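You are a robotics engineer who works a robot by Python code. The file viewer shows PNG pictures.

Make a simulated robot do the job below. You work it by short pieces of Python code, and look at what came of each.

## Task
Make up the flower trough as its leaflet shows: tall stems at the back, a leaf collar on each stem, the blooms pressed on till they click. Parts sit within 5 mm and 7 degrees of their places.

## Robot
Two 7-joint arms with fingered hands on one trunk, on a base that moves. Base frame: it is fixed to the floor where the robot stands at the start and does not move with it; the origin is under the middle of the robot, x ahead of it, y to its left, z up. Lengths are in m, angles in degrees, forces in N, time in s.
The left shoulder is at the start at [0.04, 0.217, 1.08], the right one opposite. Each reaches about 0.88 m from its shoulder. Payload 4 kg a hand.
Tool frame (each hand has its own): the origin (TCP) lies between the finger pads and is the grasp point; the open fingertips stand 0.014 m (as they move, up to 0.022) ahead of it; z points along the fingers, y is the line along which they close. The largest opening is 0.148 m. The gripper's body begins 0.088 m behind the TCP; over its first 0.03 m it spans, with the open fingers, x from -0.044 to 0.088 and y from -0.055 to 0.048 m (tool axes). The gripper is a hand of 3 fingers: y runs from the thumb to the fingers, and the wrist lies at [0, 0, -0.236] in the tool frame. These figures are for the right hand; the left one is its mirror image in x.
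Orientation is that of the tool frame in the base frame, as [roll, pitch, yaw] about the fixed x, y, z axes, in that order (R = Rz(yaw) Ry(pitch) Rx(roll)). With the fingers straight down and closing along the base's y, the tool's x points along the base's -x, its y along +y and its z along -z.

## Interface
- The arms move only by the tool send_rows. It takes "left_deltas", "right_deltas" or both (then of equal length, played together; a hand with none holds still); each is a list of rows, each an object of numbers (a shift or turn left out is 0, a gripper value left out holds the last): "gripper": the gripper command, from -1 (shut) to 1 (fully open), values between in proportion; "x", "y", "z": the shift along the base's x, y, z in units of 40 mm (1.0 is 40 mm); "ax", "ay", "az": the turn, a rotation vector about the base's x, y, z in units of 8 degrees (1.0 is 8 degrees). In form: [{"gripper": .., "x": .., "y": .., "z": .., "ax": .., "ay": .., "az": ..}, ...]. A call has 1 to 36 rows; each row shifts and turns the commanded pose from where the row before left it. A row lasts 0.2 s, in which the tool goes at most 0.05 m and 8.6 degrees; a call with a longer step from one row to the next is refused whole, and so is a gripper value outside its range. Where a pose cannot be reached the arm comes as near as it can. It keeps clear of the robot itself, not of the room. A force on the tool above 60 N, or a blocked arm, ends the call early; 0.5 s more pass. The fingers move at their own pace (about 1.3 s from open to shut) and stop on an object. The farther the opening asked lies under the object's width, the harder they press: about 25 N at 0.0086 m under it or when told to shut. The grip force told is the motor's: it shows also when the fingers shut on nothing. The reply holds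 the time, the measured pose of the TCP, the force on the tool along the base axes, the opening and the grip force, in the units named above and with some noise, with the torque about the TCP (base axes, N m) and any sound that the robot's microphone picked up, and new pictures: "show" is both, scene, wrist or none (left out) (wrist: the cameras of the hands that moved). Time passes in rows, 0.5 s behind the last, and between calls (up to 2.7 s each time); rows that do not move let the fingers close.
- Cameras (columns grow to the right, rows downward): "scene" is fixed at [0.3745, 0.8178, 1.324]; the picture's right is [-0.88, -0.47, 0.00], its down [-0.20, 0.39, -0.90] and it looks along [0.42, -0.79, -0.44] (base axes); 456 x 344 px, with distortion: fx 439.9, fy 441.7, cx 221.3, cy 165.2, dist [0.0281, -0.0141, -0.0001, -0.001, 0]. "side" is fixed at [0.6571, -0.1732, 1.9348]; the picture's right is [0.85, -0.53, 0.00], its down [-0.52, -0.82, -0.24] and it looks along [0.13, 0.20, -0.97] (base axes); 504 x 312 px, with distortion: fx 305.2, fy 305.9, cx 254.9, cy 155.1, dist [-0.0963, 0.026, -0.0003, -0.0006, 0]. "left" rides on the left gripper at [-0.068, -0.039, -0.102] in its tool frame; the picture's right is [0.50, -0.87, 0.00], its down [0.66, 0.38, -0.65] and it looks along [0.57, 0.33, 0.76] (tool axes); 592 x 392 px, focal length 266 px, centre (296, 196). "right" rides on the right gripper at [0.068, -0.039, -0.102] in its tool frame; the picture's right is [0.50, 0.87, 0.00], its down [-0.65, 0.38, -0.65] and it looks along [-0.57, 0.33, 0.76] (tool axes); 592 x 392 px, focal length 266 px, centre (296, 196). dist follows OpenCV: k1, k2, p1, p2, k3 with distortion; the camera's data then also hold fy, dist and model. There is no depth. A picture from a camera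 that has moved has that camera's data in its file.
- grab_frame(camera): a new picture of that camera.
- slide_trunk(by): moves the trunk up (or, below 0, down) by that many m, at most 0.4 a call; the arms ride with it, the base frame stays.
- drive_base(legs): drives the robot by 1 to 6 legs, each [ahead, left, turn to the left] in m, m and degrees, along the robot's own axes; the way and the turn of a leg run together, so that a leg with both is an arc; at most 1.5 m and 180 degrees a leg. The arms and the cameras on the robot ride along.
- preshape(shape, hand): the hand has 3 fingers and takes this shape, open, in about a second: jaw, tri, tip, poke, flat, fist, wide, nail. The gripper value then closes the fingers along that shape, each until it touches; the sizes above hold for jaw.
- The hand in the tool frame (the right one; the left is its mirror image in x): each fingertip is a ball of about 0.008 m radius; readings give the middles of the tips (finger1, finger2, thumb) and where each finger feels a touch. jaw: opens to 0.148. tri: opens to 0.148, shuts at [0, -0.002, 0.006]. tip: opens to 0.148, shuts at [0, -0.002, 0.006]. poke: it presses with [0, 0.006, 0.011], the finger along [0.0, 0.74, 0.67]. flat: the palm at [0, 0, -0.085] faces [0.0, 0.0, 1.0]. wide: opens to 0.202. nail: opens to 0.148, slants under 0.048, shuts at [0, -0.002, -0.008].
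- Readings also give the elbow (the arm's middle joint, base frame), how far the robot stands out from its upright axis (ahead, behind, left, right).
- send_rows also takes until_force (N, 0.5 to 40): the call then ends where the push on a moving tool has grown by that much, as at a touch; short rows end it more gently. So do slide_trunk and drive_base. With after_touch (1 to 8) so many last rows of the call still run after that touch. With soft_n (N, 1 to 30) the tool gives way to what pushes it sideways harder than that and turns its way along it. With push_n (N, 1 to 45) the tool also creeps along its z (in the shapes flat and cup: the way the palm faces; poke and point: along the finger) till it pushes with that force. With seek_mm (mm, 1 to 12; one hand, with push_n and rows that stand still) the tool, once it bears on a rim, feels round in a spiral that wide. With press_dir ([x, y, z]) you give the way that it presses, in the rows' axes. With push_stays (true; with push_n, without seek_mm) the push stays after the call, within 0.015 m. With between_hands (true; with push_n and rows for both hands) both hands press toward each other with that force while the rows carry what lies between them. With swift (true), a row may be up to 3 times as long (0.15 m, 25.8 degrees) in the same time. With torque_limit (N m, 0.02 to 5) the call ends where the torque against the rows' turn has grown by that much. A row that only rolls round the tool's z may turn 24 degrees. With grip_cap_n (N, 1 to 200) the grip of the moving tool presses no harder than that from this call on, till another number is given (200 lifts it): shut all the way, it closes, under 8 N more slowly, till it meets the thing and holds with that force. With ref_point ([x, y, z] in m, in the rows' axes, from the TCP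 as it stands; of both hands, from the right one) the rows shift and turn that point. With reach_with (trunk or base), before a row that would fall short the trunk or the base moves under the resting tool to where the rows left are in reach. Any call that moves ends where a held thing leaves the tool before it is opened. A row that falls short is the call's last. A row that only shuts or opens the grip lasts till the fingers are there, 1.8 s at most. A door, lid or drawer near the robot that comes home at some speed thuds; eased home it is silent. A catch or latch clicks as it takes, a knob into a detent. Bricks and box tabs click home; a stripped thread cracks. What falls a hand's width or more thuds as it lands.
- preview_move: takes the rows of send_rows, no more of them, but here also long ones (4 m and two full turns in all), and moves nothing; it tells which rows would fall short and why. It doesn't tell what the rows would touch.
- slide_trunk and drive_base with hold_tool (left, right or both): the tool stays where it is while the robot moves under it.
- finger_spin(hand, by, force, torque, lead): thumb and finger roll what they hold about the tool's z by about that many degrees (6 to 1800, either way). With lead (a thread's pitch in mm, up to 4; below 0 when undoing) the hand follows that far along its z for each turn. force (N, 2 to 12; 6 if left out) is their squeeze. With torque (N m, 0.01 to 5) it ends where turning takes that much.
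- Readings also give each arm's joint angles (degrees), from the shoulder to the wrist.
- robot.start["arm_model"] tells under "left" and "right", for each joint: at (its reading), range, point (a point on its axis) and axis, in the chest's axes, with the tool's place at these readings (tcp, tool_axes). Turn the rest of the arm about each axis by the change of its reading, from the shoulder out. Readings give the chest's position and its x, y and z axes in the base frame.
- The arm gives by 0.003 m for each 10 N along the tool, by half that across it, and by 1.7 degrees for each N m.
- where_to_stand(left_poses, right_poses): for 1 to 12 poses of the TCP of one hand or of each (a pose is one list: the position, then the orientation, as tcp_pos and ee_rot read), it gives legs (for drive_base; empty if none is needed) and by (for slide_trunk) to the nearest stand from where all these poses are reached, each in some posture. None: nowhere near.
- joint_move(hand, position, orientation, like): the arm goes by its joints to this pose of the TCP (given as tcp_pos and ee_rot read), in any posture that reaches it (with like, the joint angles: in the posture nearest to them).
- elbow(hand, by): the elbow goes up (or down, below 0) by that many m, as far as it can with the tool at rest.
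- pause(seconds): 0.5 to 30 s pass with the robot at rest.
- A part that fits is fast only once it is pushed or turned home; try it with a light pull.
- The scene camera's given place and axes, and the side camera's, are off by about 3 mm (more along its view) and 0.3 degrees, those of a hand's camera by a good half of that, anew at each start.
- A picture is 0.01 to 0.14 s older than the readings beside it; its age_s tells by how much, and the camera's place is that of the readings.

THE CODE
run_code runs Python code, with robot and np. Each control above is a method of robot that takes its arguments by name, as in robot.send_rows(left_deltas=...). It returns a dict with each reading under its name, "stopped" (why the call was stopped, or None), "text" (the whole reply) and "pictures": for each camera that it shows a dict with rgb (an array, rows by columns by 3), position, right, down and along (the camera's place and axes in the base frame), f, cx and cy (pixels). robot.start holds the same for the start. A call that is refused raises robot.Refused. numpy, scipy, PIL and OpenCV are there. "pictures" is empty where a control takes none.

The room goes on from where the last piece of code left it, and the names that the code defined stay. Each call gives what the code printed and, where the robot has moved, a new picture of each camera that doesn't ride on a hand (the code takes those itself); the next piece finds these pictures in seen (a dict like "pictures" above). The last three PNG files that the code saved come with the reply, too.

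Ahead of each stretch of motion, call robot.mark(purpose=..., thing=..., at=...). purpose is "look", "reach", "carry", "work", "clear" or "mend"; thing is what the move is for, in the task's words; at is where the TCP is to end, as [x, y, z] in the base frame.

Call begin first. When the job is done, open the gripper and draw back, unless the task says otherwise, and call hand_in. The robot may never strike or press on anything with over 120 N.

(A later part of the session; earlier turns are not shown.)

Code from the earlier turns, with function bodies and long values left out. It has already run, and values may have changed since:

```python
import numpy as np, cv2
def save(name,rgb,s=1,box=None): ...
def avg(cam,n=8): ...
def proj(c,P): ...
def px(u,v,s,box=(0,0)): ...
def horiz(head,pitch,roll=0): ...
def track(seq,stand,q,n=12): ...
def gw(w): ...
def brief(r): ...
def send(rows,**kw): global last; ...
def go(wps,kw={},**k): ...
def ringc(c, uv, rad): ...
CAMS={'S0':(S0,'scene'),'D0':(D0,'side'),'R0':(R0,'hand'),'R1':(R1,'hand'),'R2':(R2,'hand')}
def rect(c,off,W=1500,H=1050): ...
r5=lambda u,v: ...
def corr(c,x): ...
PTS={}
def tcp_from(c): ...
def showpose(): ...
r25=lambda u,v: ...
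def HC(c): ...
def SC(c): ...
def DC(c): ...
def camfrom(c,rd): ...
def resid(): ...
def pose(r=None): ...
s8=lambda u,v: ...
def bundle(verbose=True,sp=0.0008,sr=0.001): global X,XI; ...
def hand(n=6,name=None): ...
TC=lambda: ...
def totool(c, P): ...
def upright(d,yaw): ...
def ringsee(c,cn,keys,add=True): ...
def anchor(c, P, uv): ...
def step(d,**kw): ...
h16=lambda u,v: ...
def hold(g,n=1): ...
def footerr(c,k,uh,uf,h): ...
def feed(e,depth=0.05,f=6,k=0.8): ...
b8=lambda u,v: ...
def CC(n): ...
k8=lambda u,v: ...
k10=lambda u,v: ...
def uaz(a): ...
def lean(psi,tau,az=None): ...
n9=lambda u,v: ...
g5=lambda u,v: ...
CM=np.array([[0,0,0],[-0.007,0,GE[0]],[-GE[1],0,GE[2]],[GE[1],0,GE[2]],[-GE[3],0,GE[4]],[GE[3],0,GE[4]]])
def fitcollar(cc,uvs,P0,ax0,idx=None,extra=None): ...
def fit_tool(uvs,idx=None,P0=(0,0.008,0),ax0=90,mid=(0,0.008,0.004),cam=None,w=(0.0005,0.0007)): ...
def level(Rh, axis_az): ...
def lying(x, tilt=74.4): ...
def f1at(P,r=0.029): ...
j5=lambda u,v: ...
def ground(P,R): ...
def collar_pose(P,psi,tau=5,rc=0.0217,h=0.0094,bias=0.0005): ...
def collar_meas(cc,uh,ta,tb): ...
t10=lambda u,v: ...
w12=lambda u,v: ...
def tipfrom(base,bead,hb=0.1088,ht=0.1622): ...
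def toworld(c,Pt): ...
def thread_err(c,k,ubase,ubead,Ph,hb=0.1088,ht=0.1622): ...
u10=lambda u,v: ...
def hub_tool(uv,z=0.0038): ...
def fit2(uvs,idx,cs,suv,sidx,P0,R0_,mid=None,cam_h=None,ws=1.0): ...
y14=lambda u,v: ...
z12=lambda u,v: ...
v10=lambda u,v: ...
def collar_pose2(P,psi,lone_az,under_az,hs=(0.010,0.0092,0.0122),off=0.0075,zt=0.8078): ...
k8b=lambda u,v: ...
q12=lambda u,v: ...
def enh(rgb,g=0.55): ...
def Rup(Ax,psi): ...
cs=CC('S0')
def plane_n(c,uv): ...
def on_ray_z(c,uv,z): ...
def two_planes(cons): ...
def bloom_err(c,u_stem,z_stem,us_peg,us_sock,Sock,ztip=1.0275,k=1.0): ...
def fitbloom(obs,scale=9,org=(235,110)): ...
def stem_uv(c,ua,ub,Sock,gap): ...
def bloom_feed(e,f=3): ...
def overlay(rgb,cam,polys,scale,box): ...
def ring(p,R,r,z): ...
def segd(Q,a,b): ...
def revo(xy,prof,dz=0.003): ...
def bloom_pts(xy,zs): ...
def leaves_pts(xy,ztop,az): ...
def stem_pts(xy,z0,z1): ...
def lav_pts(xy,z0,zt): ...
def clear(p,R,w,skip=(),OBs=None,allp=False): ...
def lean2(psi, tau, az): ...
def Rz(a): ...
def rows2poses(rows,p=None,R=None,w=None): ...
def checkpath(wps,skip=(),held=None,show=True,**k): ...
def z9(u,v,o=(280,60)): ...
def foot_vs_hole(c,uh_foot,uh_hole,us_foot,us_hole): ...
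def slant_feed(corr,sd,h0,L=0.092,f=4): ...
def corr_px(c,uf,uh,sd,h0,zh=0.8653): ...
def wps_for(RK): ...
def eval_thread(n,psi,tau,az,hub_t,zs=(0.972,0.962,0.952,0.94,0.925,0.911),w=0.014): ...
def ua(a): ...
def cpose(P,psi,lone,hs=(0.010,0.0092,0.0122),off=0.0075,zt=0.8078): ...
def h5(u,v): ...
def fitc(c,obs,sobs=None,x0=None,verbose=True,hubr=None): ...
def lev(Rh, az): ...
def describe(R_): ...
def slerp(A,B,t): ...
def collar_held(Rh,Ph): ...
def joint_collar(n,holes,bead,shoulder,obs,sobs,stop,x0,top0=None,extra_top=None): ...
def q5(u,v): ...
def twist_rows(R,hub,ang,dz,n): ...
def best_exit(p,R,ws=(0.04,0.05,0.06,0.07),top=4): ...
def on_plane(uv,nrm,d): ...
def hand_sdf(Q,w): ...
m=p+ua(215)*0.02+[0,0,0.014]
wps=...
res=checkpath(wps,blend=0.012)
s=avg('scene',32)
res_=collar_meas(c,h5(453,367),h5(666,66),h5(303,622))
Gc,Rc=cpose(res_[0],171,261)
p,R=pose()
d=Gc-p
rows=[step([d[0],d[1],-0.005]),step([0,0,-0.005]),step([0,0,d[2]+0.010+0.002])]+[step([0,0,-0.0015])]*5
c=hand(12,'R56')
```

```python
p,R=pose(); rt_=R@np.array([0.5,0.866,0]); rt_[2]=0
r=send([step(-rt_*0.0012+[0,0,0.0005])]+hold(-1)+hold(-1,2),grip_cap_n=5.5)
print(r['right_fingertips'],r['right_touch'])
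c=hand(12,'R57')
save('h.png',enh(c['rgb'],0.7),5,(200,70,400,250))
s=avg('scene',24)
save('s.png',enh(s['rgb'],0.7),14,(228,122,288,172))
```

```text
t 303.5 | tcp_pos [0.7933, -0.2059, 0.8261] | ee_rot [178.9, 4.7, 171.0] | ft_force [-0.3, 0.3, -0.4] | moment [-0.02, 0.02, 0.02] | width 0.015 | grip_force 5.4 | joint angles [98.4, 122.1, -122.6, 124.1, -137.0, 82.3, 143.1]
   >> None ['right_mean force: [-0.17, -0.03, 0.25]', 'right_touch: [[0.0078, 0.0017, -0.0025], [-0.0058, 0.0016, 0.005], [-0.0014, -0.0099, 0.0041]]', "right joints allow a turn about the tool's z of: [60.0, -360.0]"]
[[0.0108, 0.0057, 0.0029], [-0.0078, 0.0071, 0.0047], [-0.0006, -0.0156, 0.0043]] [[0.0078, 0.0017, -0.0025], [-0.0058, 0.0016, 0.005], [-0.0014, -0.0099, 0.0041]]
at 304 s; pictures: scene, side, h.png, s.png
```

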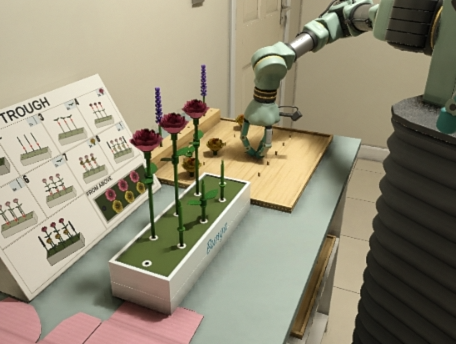

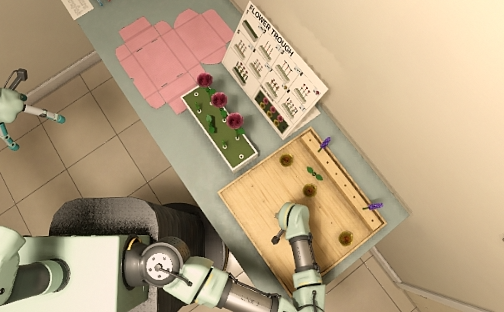

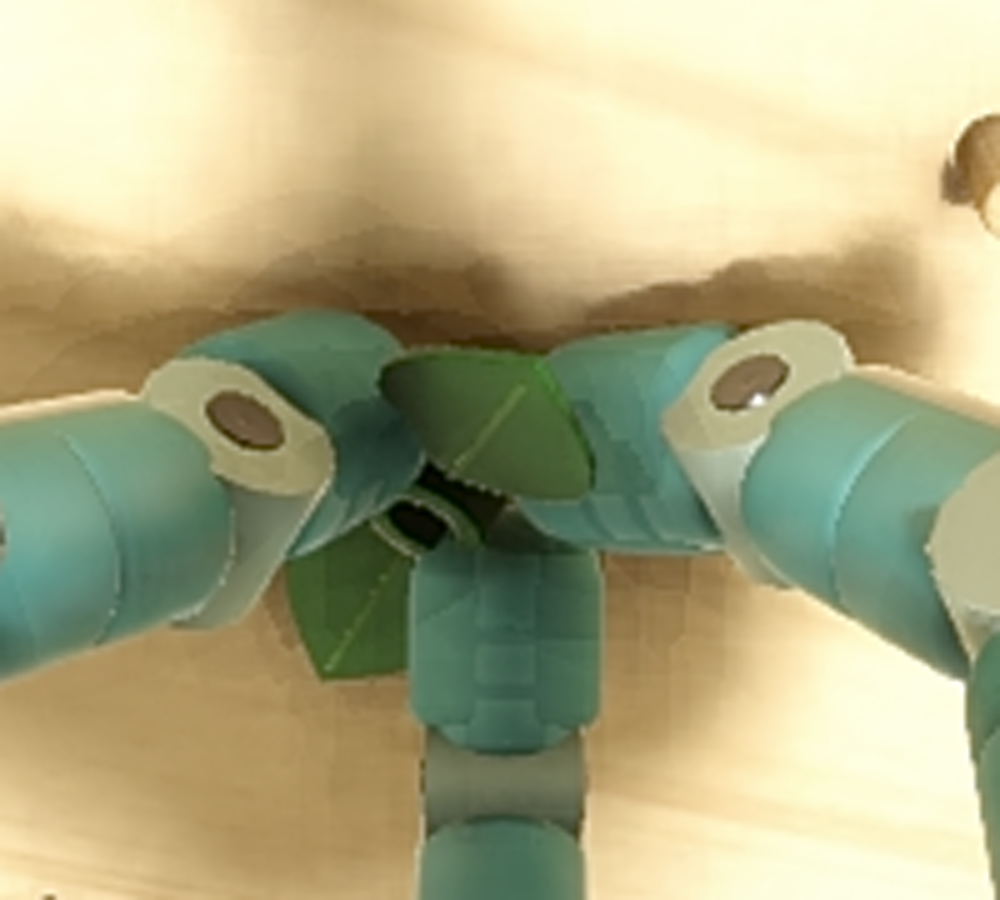

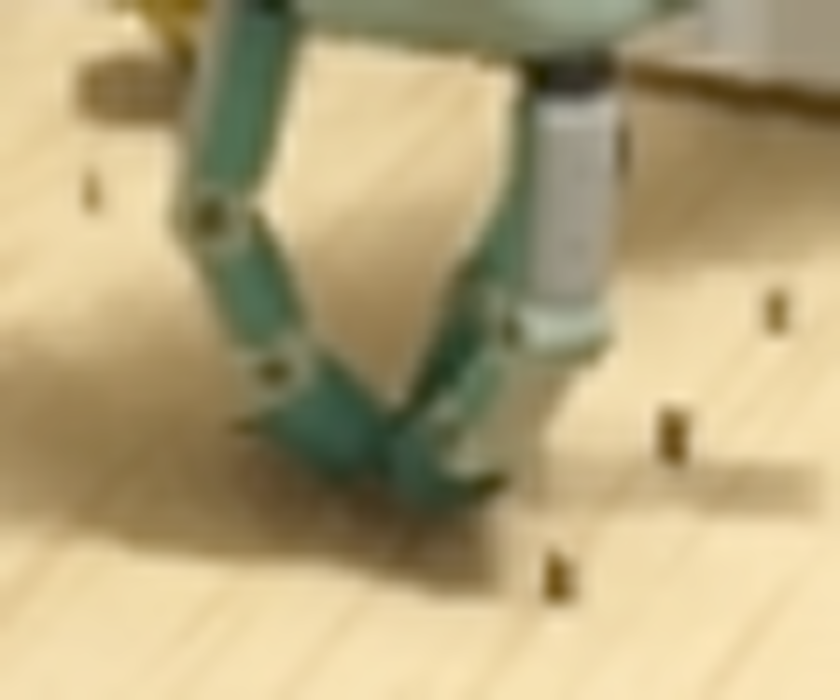

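```python
Rh,Ph,xh=fitc(c,{0:h5(418,518),2:h5(525,385),4:h5(543,358),3:h5(332,665),5:h5(324,679)},{5:px(232,428,14,(228,122))})
save('h.png',enh(c['rgb'],0.5),12,(245,125,335,215))
for n in ('F1','F3'):
  P=np.array(PTS[n])
  for az in (25,40,55,70,85,100,113):
        R_=lev(Rh,az)
        cl=[clear(np.array([P[0],P[1],z])-R_@Ph,R_,0.014,skip=('stem'+n,)) for z in (0.972,0.96,0.945,0.93,0.913)]
        print(n,az,describe(R_),min(cl[:3]),'seat',cl[-1],'open',clear(np.array([P[0],P[1],0.913])-R_@Ph,R_,0.045,skip=('stem'+n,)))
```

```text
hub top [-0.0023 -0.0056  0.0033] up [-0.4808 -0.0518 -0.8753] tilt 28.918450211705103 x axis [-0.8698  0.1545  0.4686] res [ 0.3  0.2 -0.  -0.3 -0.   0.3 -0.   0.1 -0.  -0.1  0.5 -0.3  0.   0.  -0.6  1.2]
F1 25 {'lean': np.float64(28.9), 'az': 191, 'psi': 194} (17.0, 'leafB1', 'f2') seat (16.9, 'leafF2', 'th') open (3.2, 'leafF2', 'th')
F1 40 {'lean': np.float64(28.9), 'az': 206, 'psi': 209} (24.1, 'leafB1', 'f2') seat (13.5, 'leafF2', 'th') open (0.9, 'leafF2', 'th')
F1 55 {'lean': np.float64(28.9), 'az': 221, 'psi': 224} (30.5, 'leafB1', 'f2') seat (12.7, 'leafF2', 'th') open (6.0, 'leafF2', 'th')
F1 70 {'lean': np.float64(28.9), 'az': 236, 'psi': 239} (24.5, 'pinkB2', 'th') seat (16.2, 'leafF2', 'th') open (15.7, 'leafF2', 'th')
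F1 85 {'lean': np.float64(28.9), 'az': 251, 'psi': 254} (13.4, 'leafB1', 'th') seat (22.9, 'leafF2', 'th') open (15.3, 'stemB1', 'th')
F1 100 {'lean': np.float64(28.9), 'az': 266, 'psi': 269} (0.4, 'leafB2', 'cam') seat (-2.9, 'leafB2', 'cam') open (-2.9, 'leafB2', 'cam')
F1 113 {'lean': np.float64(28.9), 'az': 279, 'psi': 282} (-11.1, 'pinkB2', 'cam') seat (-10.4, 'leafB2', 'cam') open (-10.4, 'leafB2', 'cam')
F3 25 {'lean': np.float64(28.9), 'az': 191, 'psi': 194} (18.1, 'leafB3', 'f2') seat (23.7, 'leafF2', 'f2') open (21.9, 'leafB2', 'f2')
F3 40 {'lean': np.float64(28.9), 'az': 206, 'psi': 209} (25.1, 'leafB3', 'f2') seat (18.7, 'leafF2', 'f2') open (15.8, 'leafF2', 'f2')
F3 55 {'lean': np.float64(28.9), 'az': 221, 'psi': 224} (30.4, 'leafB3', 'th') seat (16.0, 'leafF2', 'f2') open (9.9, 'leafF2', 'f2')
F3 70 {'lean': np.float64(28.9), 'az': 236, 'psi': 239} (23.5, 'leafB3', 'th') seat (15.5, 'leafF2', 'f2') open (7.2, 'leafF2', 'f2')
F3 85 {'lean': np.float64(28.9), 'az': 251, 'psi': 254} (12.0, 'leafB3', 'th') seat (18.5, 'leafF2', 'f2') open (9.3, 'leafF2', 'f2')
F3 100 {'lean': np.float64(28.9), 'az': 266, 'psi': 269} (2.5, 'leafB3', 'th') seat (14.4, 'leafB3', 'th') open (5.9, 'stemB3', 'th')
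F3 113 {'lean': np.float64(28.9), 'az': 279, 'psi': 282} (-1.3, 'leafB3', 'th') seat (5.4, 'leafB3', 'th') open (-0.7, 'stemB3', 'th')
at 304 s; pictures: h.png
```

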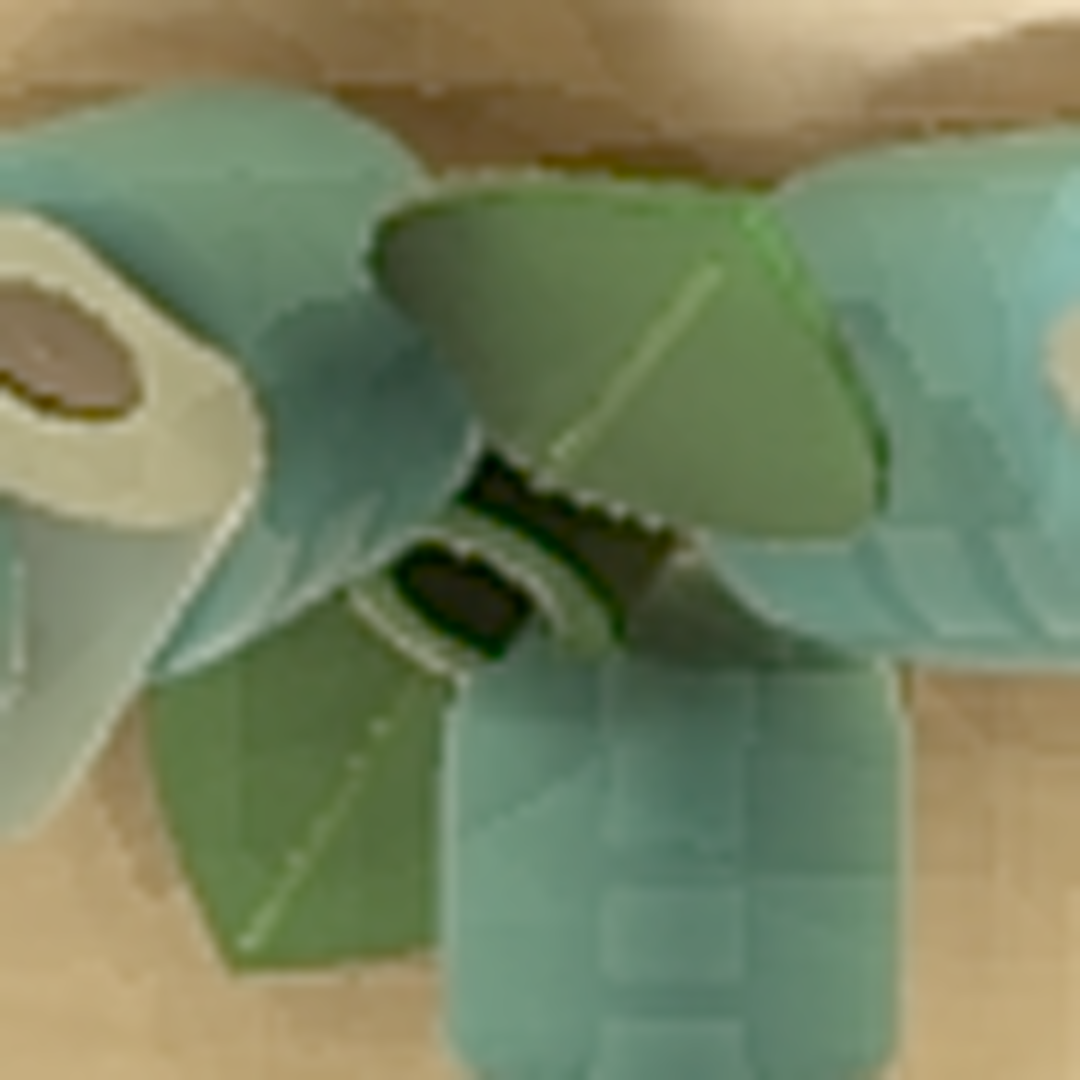

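```python
held=collar_held(Rh,Ph)
p,R=pose()
Rw=lev(Rh,68); top=np.array([0.7168,0.3013,0.9528])
H=top+[0,0,0.012+0.012]-Rw@Ph; print(H,describe(Rw))
wps=[(p+[0,0,0.04],R,None,0.014),((0.80,-0.11,0.95),lean2(185,5,130),None),((0.785,-0.01,1.0),lean2(203,9,170),None),((0.706,0.075,1.0),lean2(218,14,188),None,0.03),((0.698,0.21,0.995),slerp(lean2(218,14,188),Rw,0.65),None),(H+[-0.010,-0.022,0.012],Rw,None,0.03),(H,Rw,None,0.012)]
res=checkpath(wps,held=held,blend=0.02); print([(x[1][0],x[2]) for x in res])
assert min(x[1][0] for x in res)>6
robot.mark(purpose='carry',thing='leaf collar',at=(H+[0,0,-0.064]).tolist())
r=go(wps,blend=0.02)
print(r['right_fingertips'],r['right_touch'])
c=hand(16,'R58'); s=avg('scene',24)
save('h.png',enh(c['rgb'],0.6),5,(220,10,420,230))
save('s.png',enh(s['rgb'],0.6),12,(140,160,215,255))
```

```text
[0.7101 0.3011 0.9783] {'lean': np.float64(28.9), 'az': 234, 'psi': 237}
23 rows; worst: [([0.71, 0.301, 0.978], (9.6, 'stemF1', 'f1'), 11), ([0.707, 0.295, 0.982], (15.5, 'stemF1', 'f1'), 14), ([0.7, 0.274, 0.99], (15.6, 'pinkB2', 'th'), 30)]
held worst [([0.71, 0.301, 0.978], (9.6, 'stemF1', 'f1'), 11), ([0.707, 0.295, 0.982], (15.5, 'stemF1', 'f1'), 14)]
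every row is in reach
right fingertips at the last pose, as now bent (base frame): [[0.701, 0.3, 0.97], [0.709, 0.315, 0.977], [0.724, 0.298, 0.975]]
[(43.7, 57), (48.2, 56), (52.8, 56), (56.6, 54), (62.1, 52), (78.1, 60), (100.9, 83), (117.8, 106), (100.5, 113), (72.9, 93), (46.6, 68), (27.7, 47), (22.3, 36), (26.2, 35), (34.8, 32), (26.0, 30), (21.2, 29), (28.0, 29), (16.9, 32), (15.6, 30), (18.1, 21), (15.5, 14), (9.6, 11)]
t 308.6 | tcp_pos [0.71, 0.3037, 0.9779] | ee_rot [-177.1, 28.5, -119.4] | ft_force [-0.2, -0.6, -0.1] | moment [-0.03, 0.01, 0.02] | width 0.0147 | grip_force 5.8 | joint angles [84.3, 48.3, -85.2, 118.4, -153.0, 102.4, 128.8]
   >> None ['right_touch: [[0.0068, 0.0025, -0.0014], [-0.0073, 0.0008, 0.0054], [-0.0015, -0.0101, 0.005]]', "right joints allow a turn about the tool's z of: [50.0, -340.0]"]
[[0.0108, 0.0057, 0.0029], [-0.0088, 0.0054, 0.0048], [0.0001, -0.016, 0.0064]] [[0.0068, 0.0025, -0.0014], [-0.0073, 0.0008, 0.0054], [-0.0015, -0.0101, 0.005]]
at 309 s; pictures: scene, side, h.png, s.png
```

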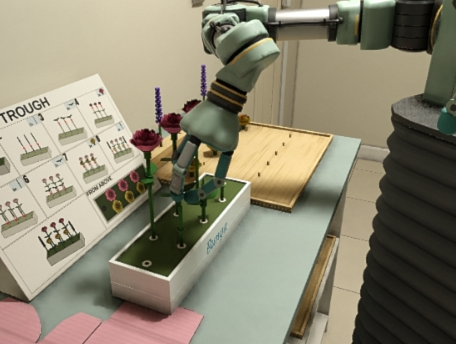

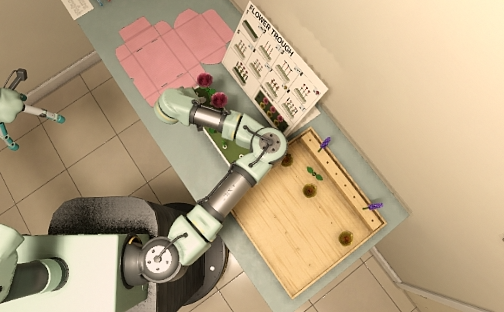

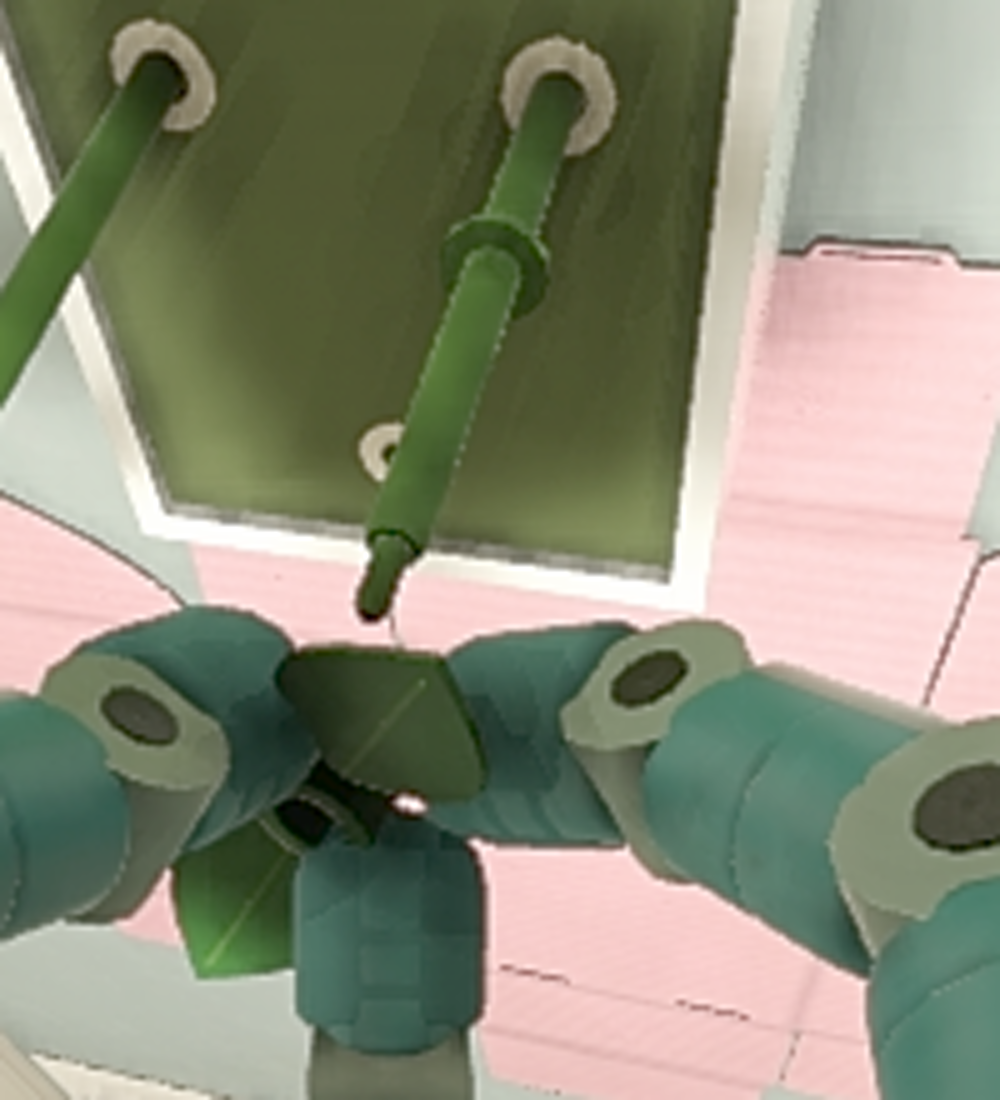

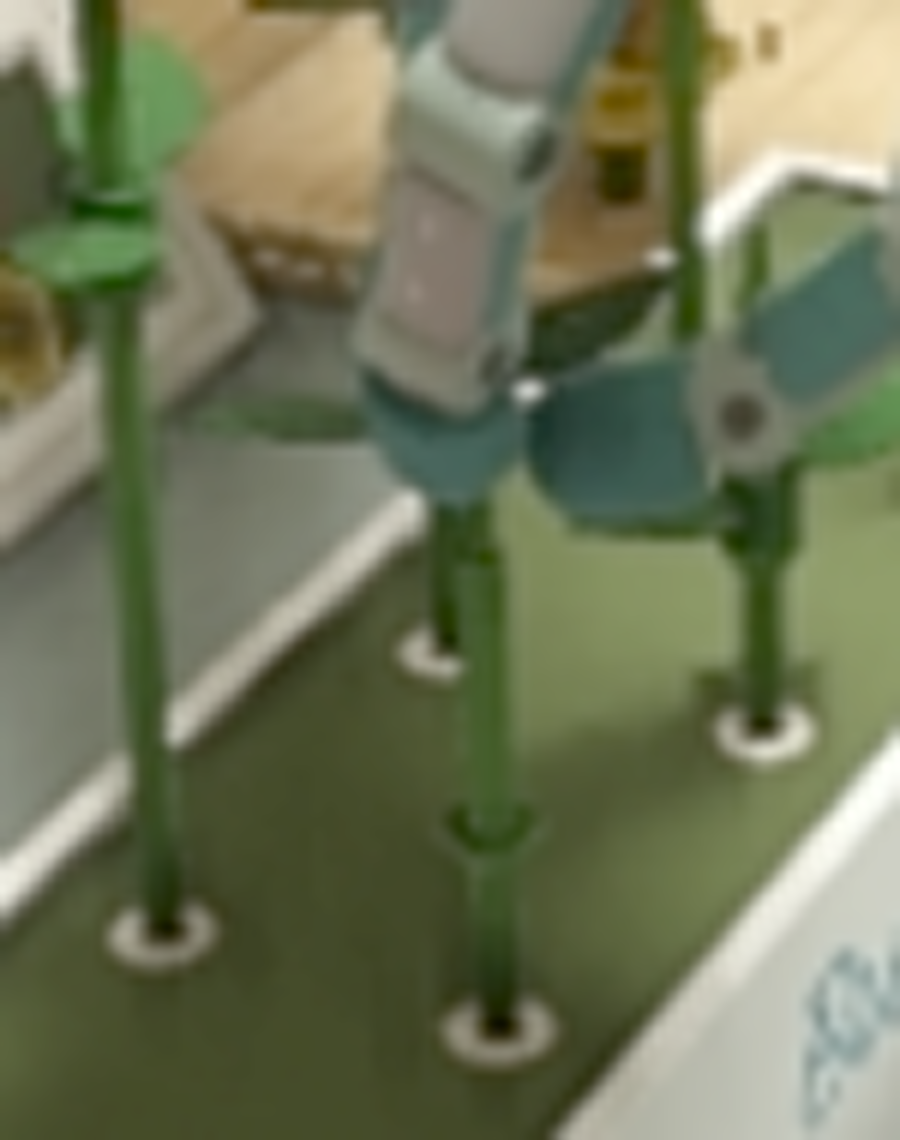

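```python
def q5(u,v): return px(u,v,5,(220,10))
e,Rh,Ph,xh,up=joint_collar('F1',{'F1':q5(559,96),'B1':q5(163,76)},q5(497,265),q5(395,549),{0:q5(306,817),2:q5(424,679),4:q5(440,654),3:q5(208,964),5:q5(198,977)},{4:px(680,272,12,(140,160))},px(401,455,9,(135,150)),xh)
print(e)
p,R=pose()
print('far tip in scene',(proj(cs,p+R@(Rh@CM[5]+Ph))-[140,160]+.5)*12)
up_t=Rh[:,2]
for t in r['right_fingertips']+r['right_touch']:
    v=np.array(t)-Ph; print(round(np.linalg.norm(v-(v@up_t)*up_t)*1000,1),round(v@up_t*1000,1))
save('s.png',enh(s['rgb'],0.5),20,(148,175,203,210))
```

```text
res [ 0.1  0.1 -0.7 -0.2  0.7  0.1 -0.2 -0.   0.2  0.   0.1 -0.5  0.3  0.2  0.4 -0.5  0.1  0.1 -0.8  0.6  0.6 -0.  -1.1  0.3 -0.4  0.3  0.1  1.8]
hand off [-0.0014  0.0004 -0.0005] hub top tool [-0.0047 -0.0059  0.0062] up world [ 0.0437 -0.0539  0.9976] leaf az 65.79051823012684 bead z 0.8984757583617784
stem top [0.7169 0.3012 0.9528] hub bottom [0.7168 0.3077 0.9625] sd hub [0.0007 0.0004 0.001 ]
[ 0.     -0.0065 -0.0097]
far tip in scene [[181.7172 417.7746]]
18.9 -5.4
12.0 1.9
11.1 -1.2
16.1 0.6
7.2 1.2
5.4 0.1
at 309 s; pictures: s.png
```

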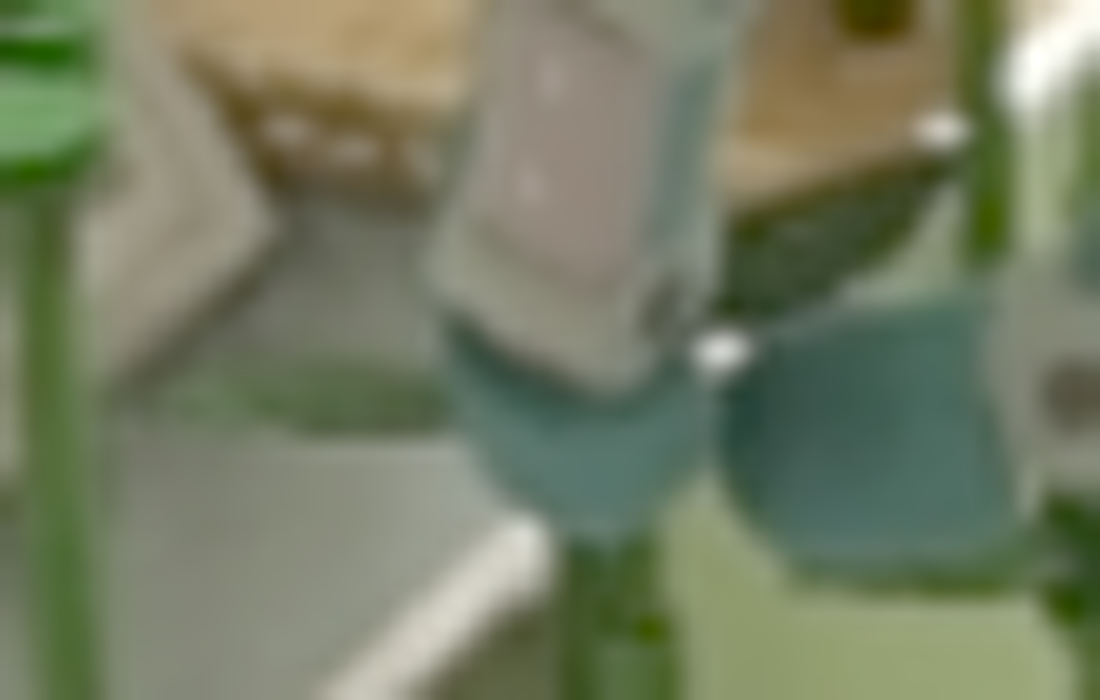

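```python
p0,R=pose()
robot.mark(purpose='work',thing='leaf collar',at=(p0+[0.0,-0.0057,-0.064]).tolist())
rows=[step([0.0,-0.004,-0.001]),step([0,-0.0017,-0.002]),step([0,0,-0.003])]+[step([0,0,-0.0035])]*8
r=send(rows,until_force=2)
print(pose()[0]-p0)
c=hand(12,'R59'); s=avg('scene',16)
save('h.png',enh(c['rgb'],0.5),5,(220,10,420,230))
save('s.png',enh(s['rgb'],0.6),12,(140,160,215,255))
```

```text
t 310.8 | tcp_pos [0.7114, 0.2987, 0.9613] | ee_rot [-177.2, 28.6, -119.5] | ft_force [0.4, -0.4, 0.8] | moment [0.02, 0.01, -0.01] | width 0.0144 | grip_force 5.5 | joint angles [81.8, 48.9, -85.4, 119.1, -155.0, 101.1, 130.0]
   >> stopped in row 9 (right hand): the force on the tool changed by as much as was asked; the commanded pose now lies on the row's line, as far along as the tool got ['right_touch: [[0.0055, 0.0019, -0.0027], [-0.007, 0.0013, 0.0049], [-0.002, -0.0095, 0.0052]]', "right joints allow a turn about the tool's z of: [50.0, -340.0]", "stopped in row 9 (right hand): the force on the tool changed by as much as was asked; the commanded pose now lies on the row's line, as far along as the tool got"]
[ 0.0014 -0.005  -0.0166]
at 311 s; pictures: scene, side, h.png, s.png
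```

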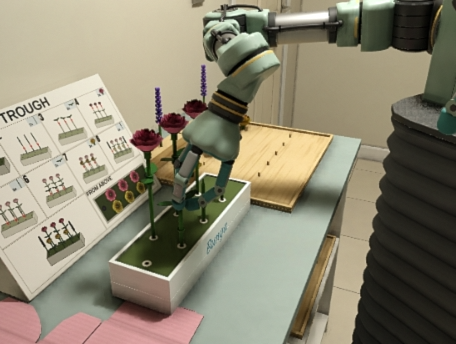

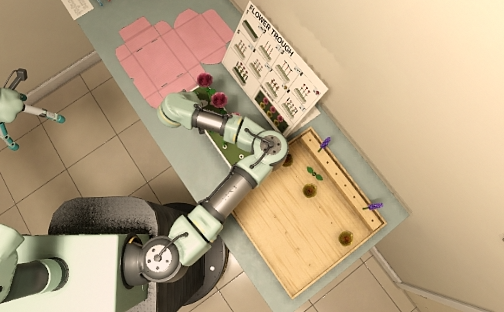

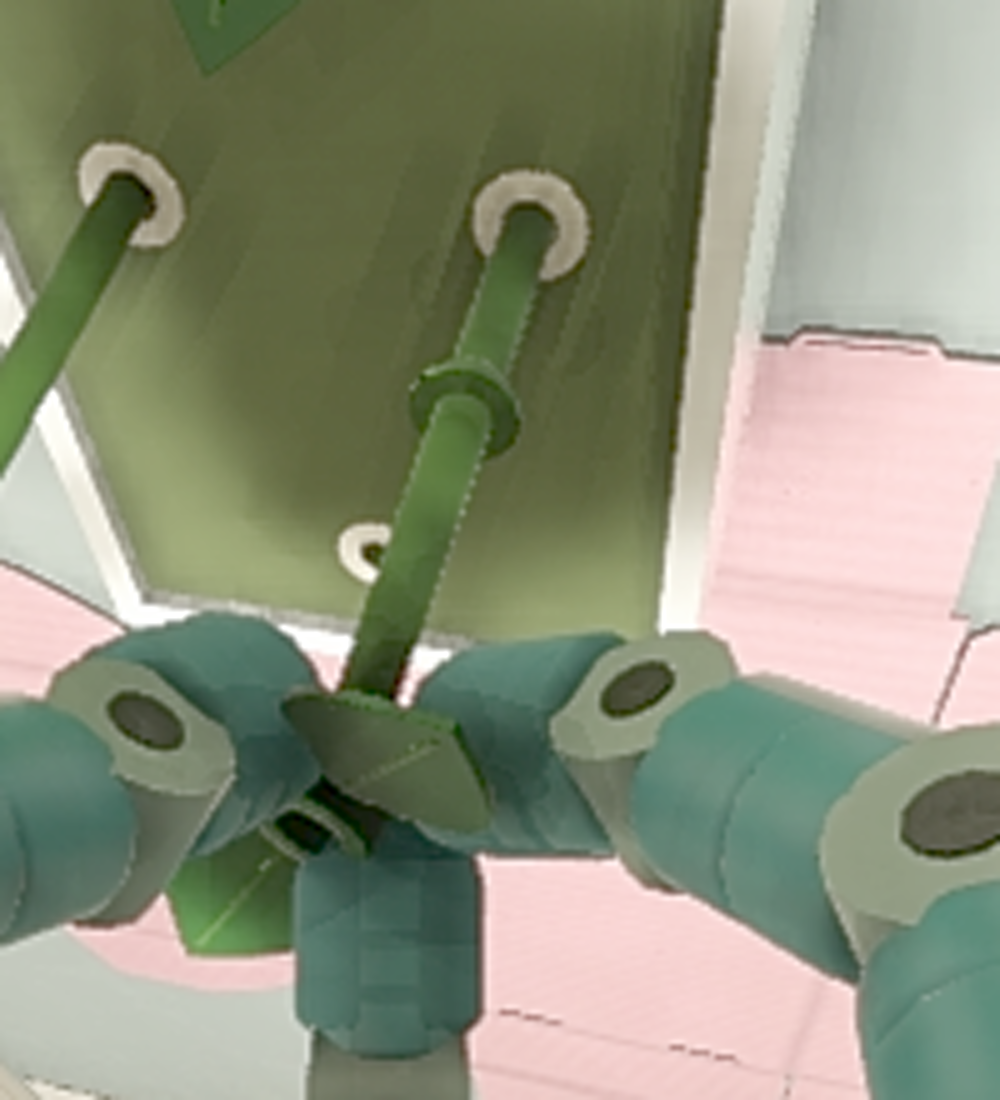

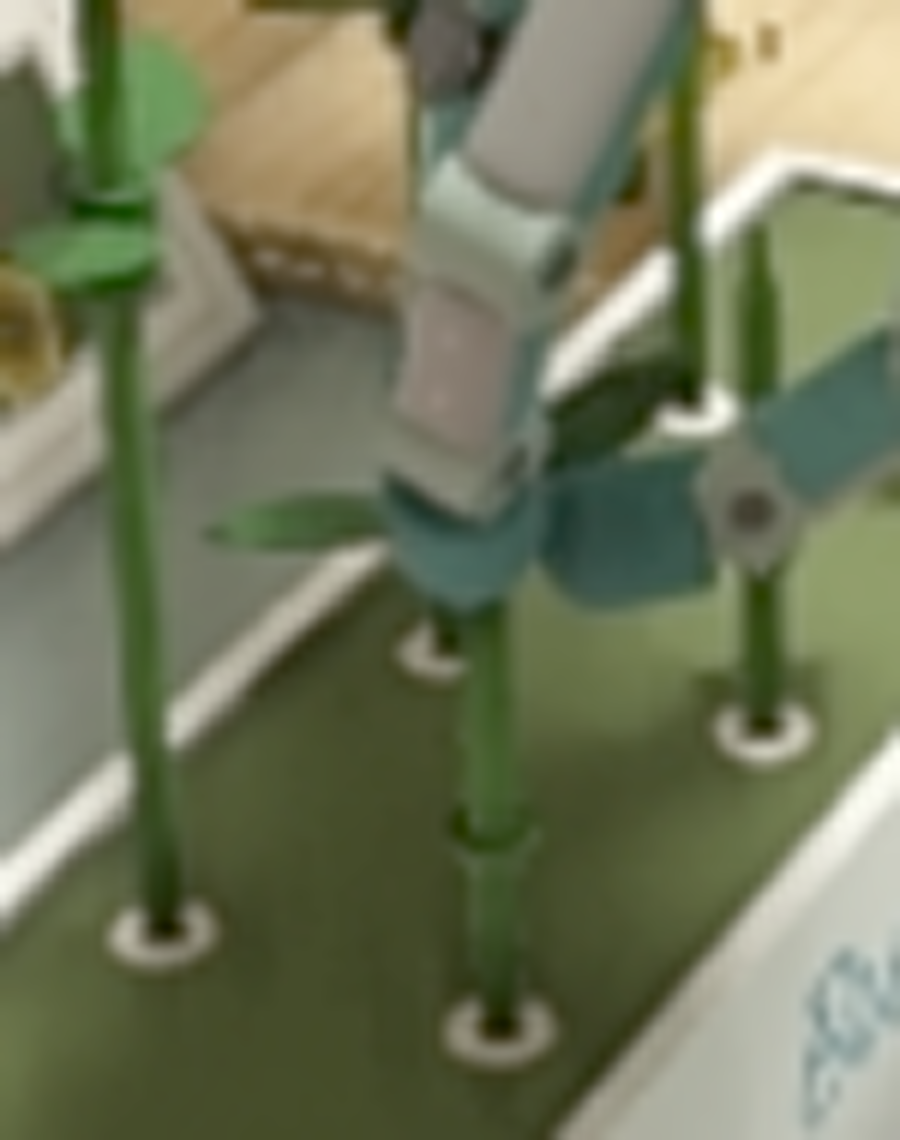

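```python
s=avg('scene',32)
save('s.png',enh(s['rgb'],0.5),20,(150,182,205,217))
save('h.png',enh(c['rgb'],0.45),12,(245,125,335,215))
e,Rh,Ph,xh,up=joint_collar('F1',{'F1':q5(531,224),'B1':q5(132,193)},q5(466,407),None,{0:q5(304,830),2:q5(442,741),4:q5(459,724),3:q5(197,945),5:q5(187,955)},{5:px(203,535,12,(140,160))},px(483,560,12,(140,160)),xh)
print(e)
p,R=pose()
print('near tip in scene',(proj(cs,p+R@(Rh@CM[4]+Ph))-[150,182]+.5)*20)
```

```text
res [ 0.5 -0.7 -1.2 -0.1  0.9  0.4 -0.1  0.2 -0.1  0.3  0.2 -0.4  0.2 -0.1 -0.   0.1  0.3 -0.1 -0.2  0.3 -1.6 -0.1 -1.3  0.  -0.2  1.5]
hand off [-0.0021 -0.0002 -0.0017] hub top tool [-0.0055 -0.0056  0.0055] up world [0.0467 0.0333 0.9984] leaf az 61.65832933959099 bead z 0.8987340501521086
stem top [0.7163 0.3006 0.9528] hub bottom [0.7174 0.3016 0.9457] sd hub [0.0007 0.0004 0.0011]
[-0.001  -0.001   0.0071]
near tip in scene [[954.7409 118.5624]]
at 311 s; pictures: s.png, h.png
```

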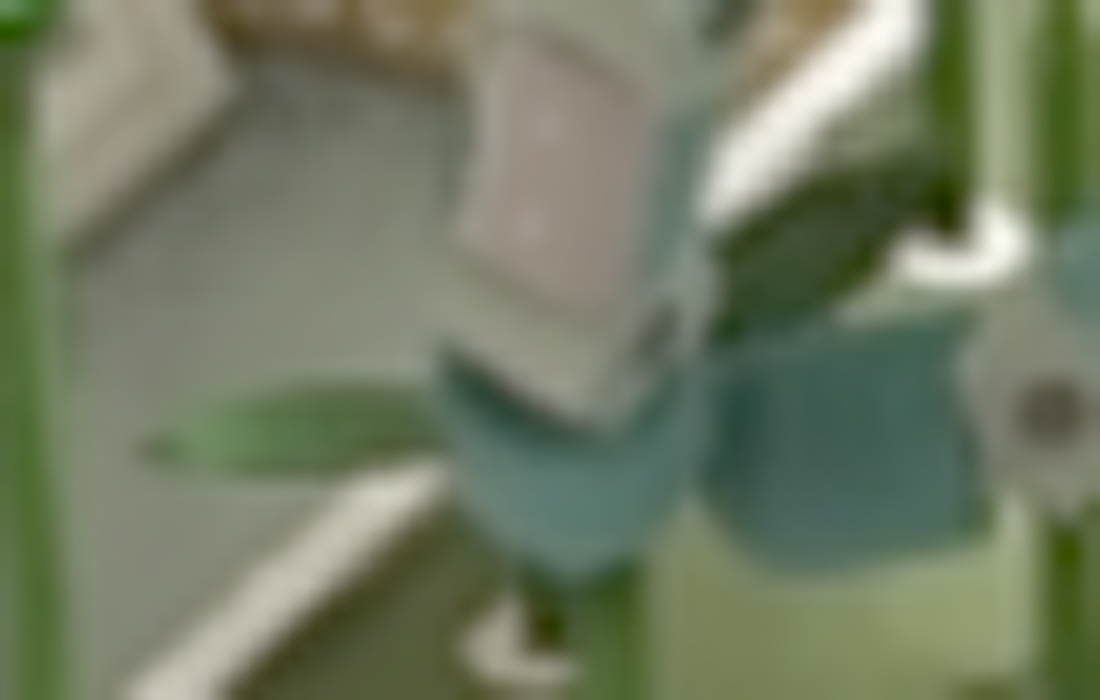

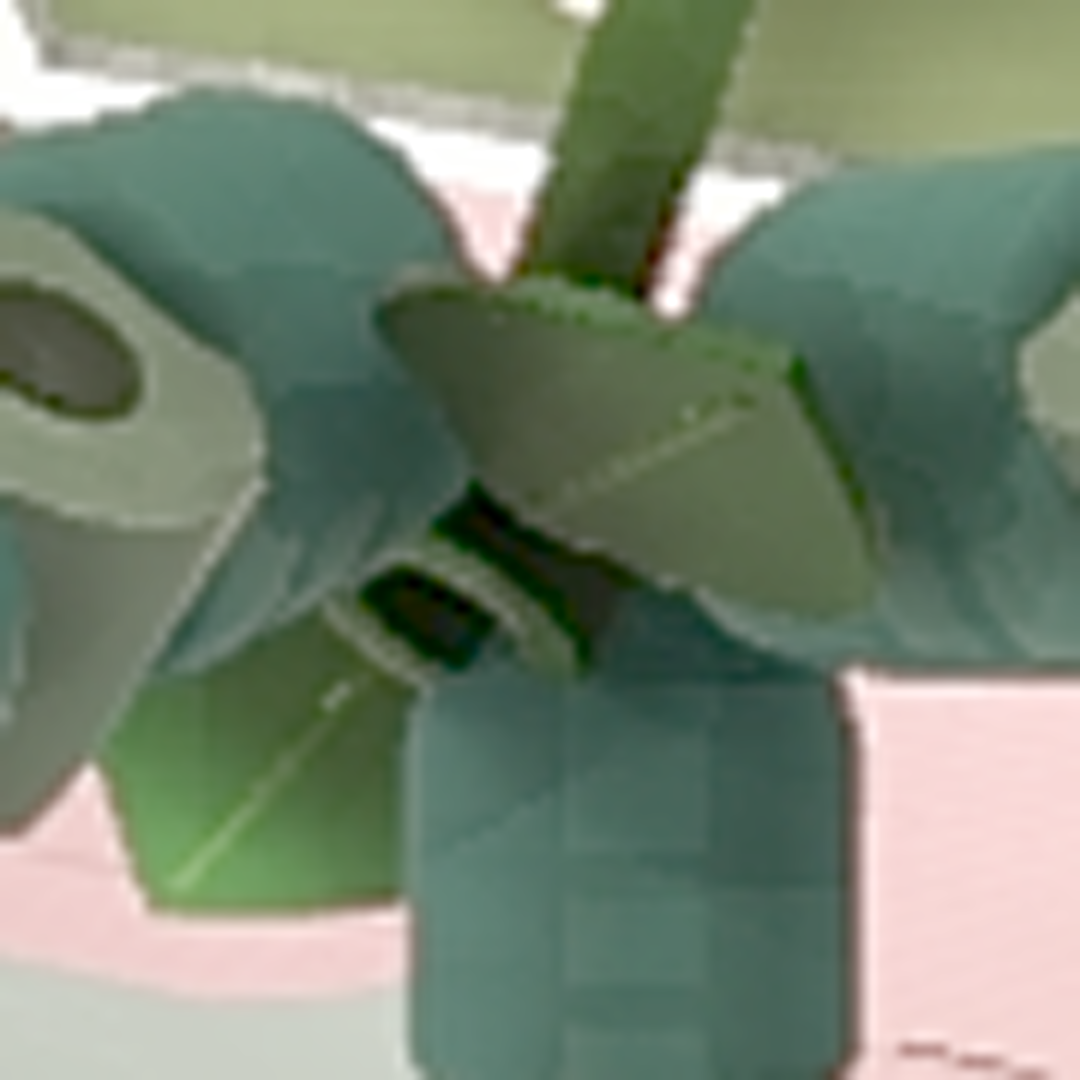

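```python
p0,R=pose()
rows=[step([0,0,0.0015]),step([-0.001,-0.0012,0]),step([0,0,-0.0015])]+[step([0,0,-0.003])]*6
r=send(rows,until_force=2)
print(pose()[0]-p0)
c=hand(12,'R60'); s=avg('scene',16)
save('h.png',enh(c['rgb'],0.5),5,(220,10,420,230))
save('s.png',enh(s['rgb'],0.6),12,(140,160,215,255))
```

```text
t 312.5 | tcp_pos [0.7086, 0.2969, 0.961] | ee_rot [-177.2, 28.7, -119.5] | ft_force [0.2, -0.1, 1.1] | moment [0.0, 0.0, 0.01] | width 0.0144 | grip_force 6.0 | joint angles [81.5, 49.1, -85.3, 119.6, -155.3, 101.3, 130.1]
   >> stopped in row 6 (right hand): the force on the tool changed by as much as was asked; the commanded pose now lies on the row's line, as far along as the tool got ['right_touch: [[0.0061, 0.0022, -0.0019], [-0.0074, 0.0012, 0.0046], [-0.0019, -0.0098, 0.0056]]', "right joints allow a turn about the tool's z of: [50.0, -340.0]", "stopped in row 6 (right hand): the force on the tool changed by as much as was asked; the commanded pose now lies on the row's line, as far along as the tool got"]
[-0.0028 -0.0018 -0.0003]
at 313 s; pictures: scene, side, h.png, s.png
```

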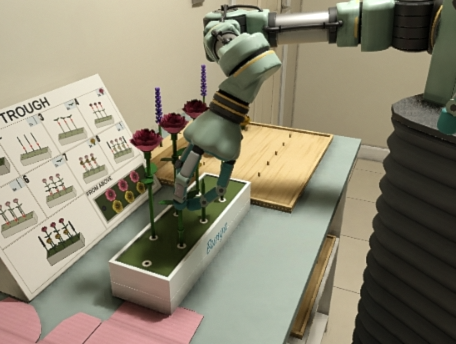

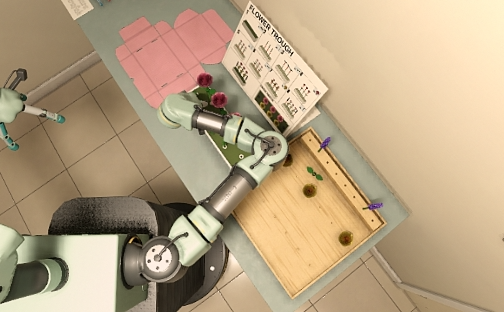

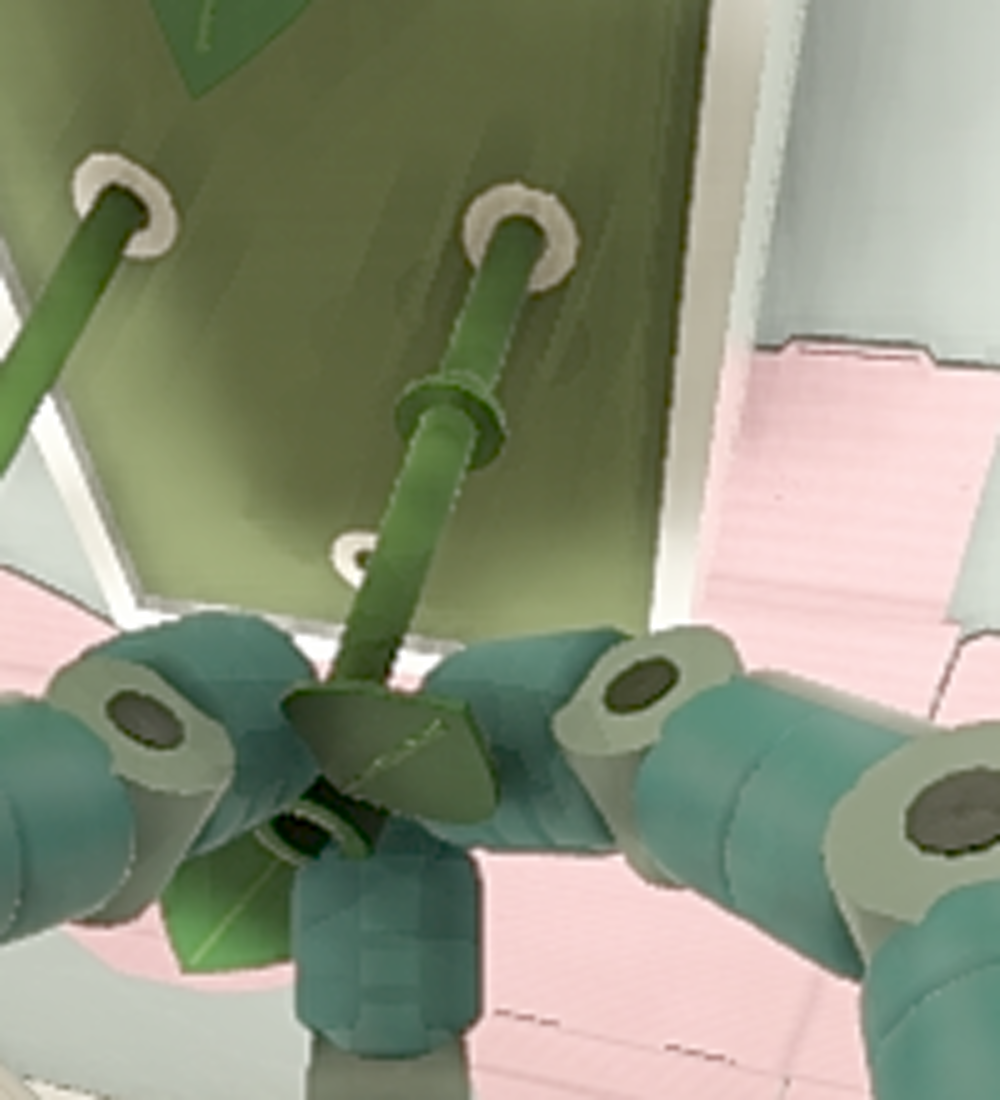

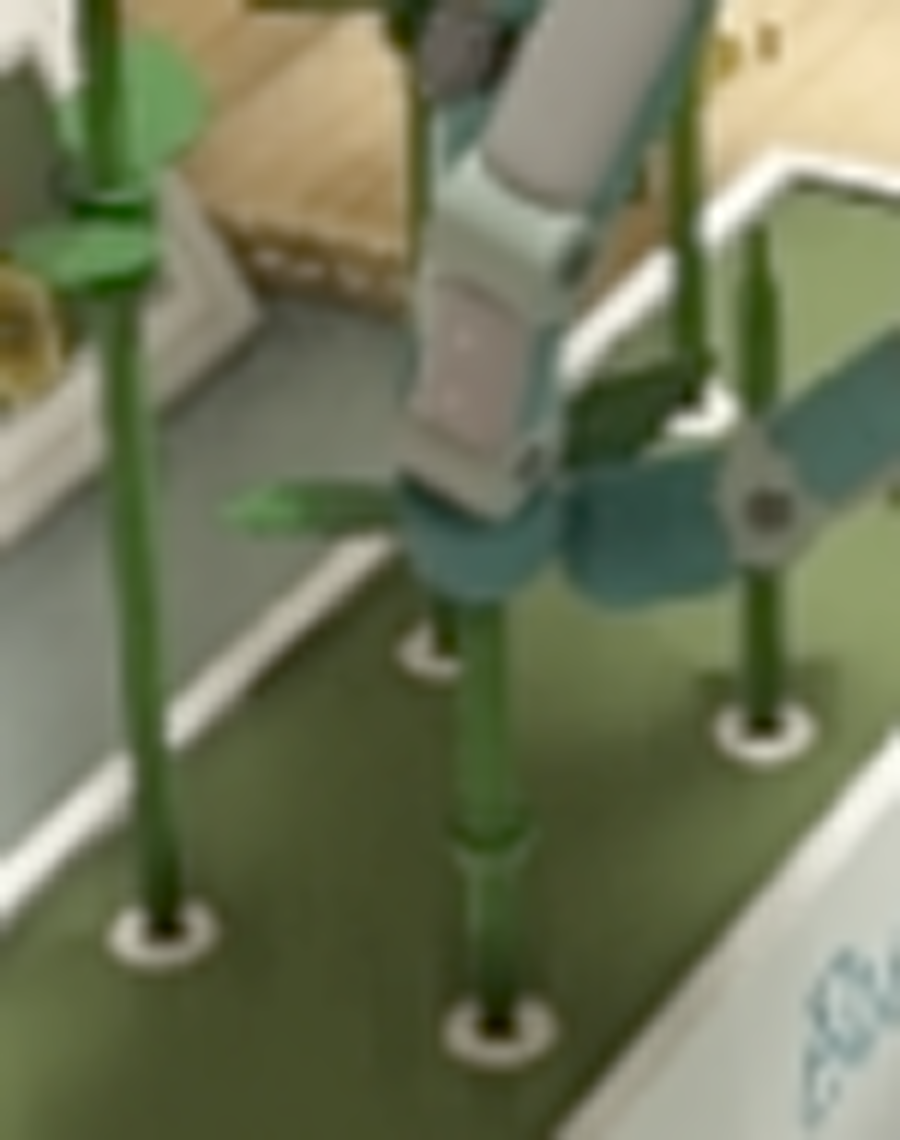

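```python
e,Rh,Ph,xh,up=joint_collar('F1',{'F1':q5(521,237),'B1':q5(124,206)},q5(451,421),None,{0:q5(303,830),2:q5(443,722),4:q5(462,701),3:q5(193,960),5:q5(183,973)},{5:px(219,514,12,(140,160))},None,xh,top0=np.array([0.7166,0.301]))
print(e)
c59=CAMS['R59'][0]
save('h.png',np.hstack([enh(c59['rgb'],0.45)[115:215,255:330],enh(c['rgb'],0.45)[115:215,255:330]]),10)
```

```text
res [ 0.1  0.1 -0.8 -0.4  0.7  0.3 -0.   0.3 -0.1 -0.3  0.7  0.1 -0.5 -0.1  0.4 -0.2  0.5 -0.1  0.5 -0.6 -0.3 -1.3  0.5  0.1  1.5]
hand off [-0.0008 -0.0004 -0.0017] hub top tool [-0.0056 -0.0057  0.0053] up world [ 0.0162 -0.0114  0.9998] leaf az 62.1610996750226 bead z 0.898826836988261
stem top [0.717  0.3011 0.9528] hub bottom [0.7164 0.3001 0.9456] sd hub [0.0007 0.0004 0.0011]
[0.0006 0.0009 0.0072]
at 313 s; pictures: h.png
```

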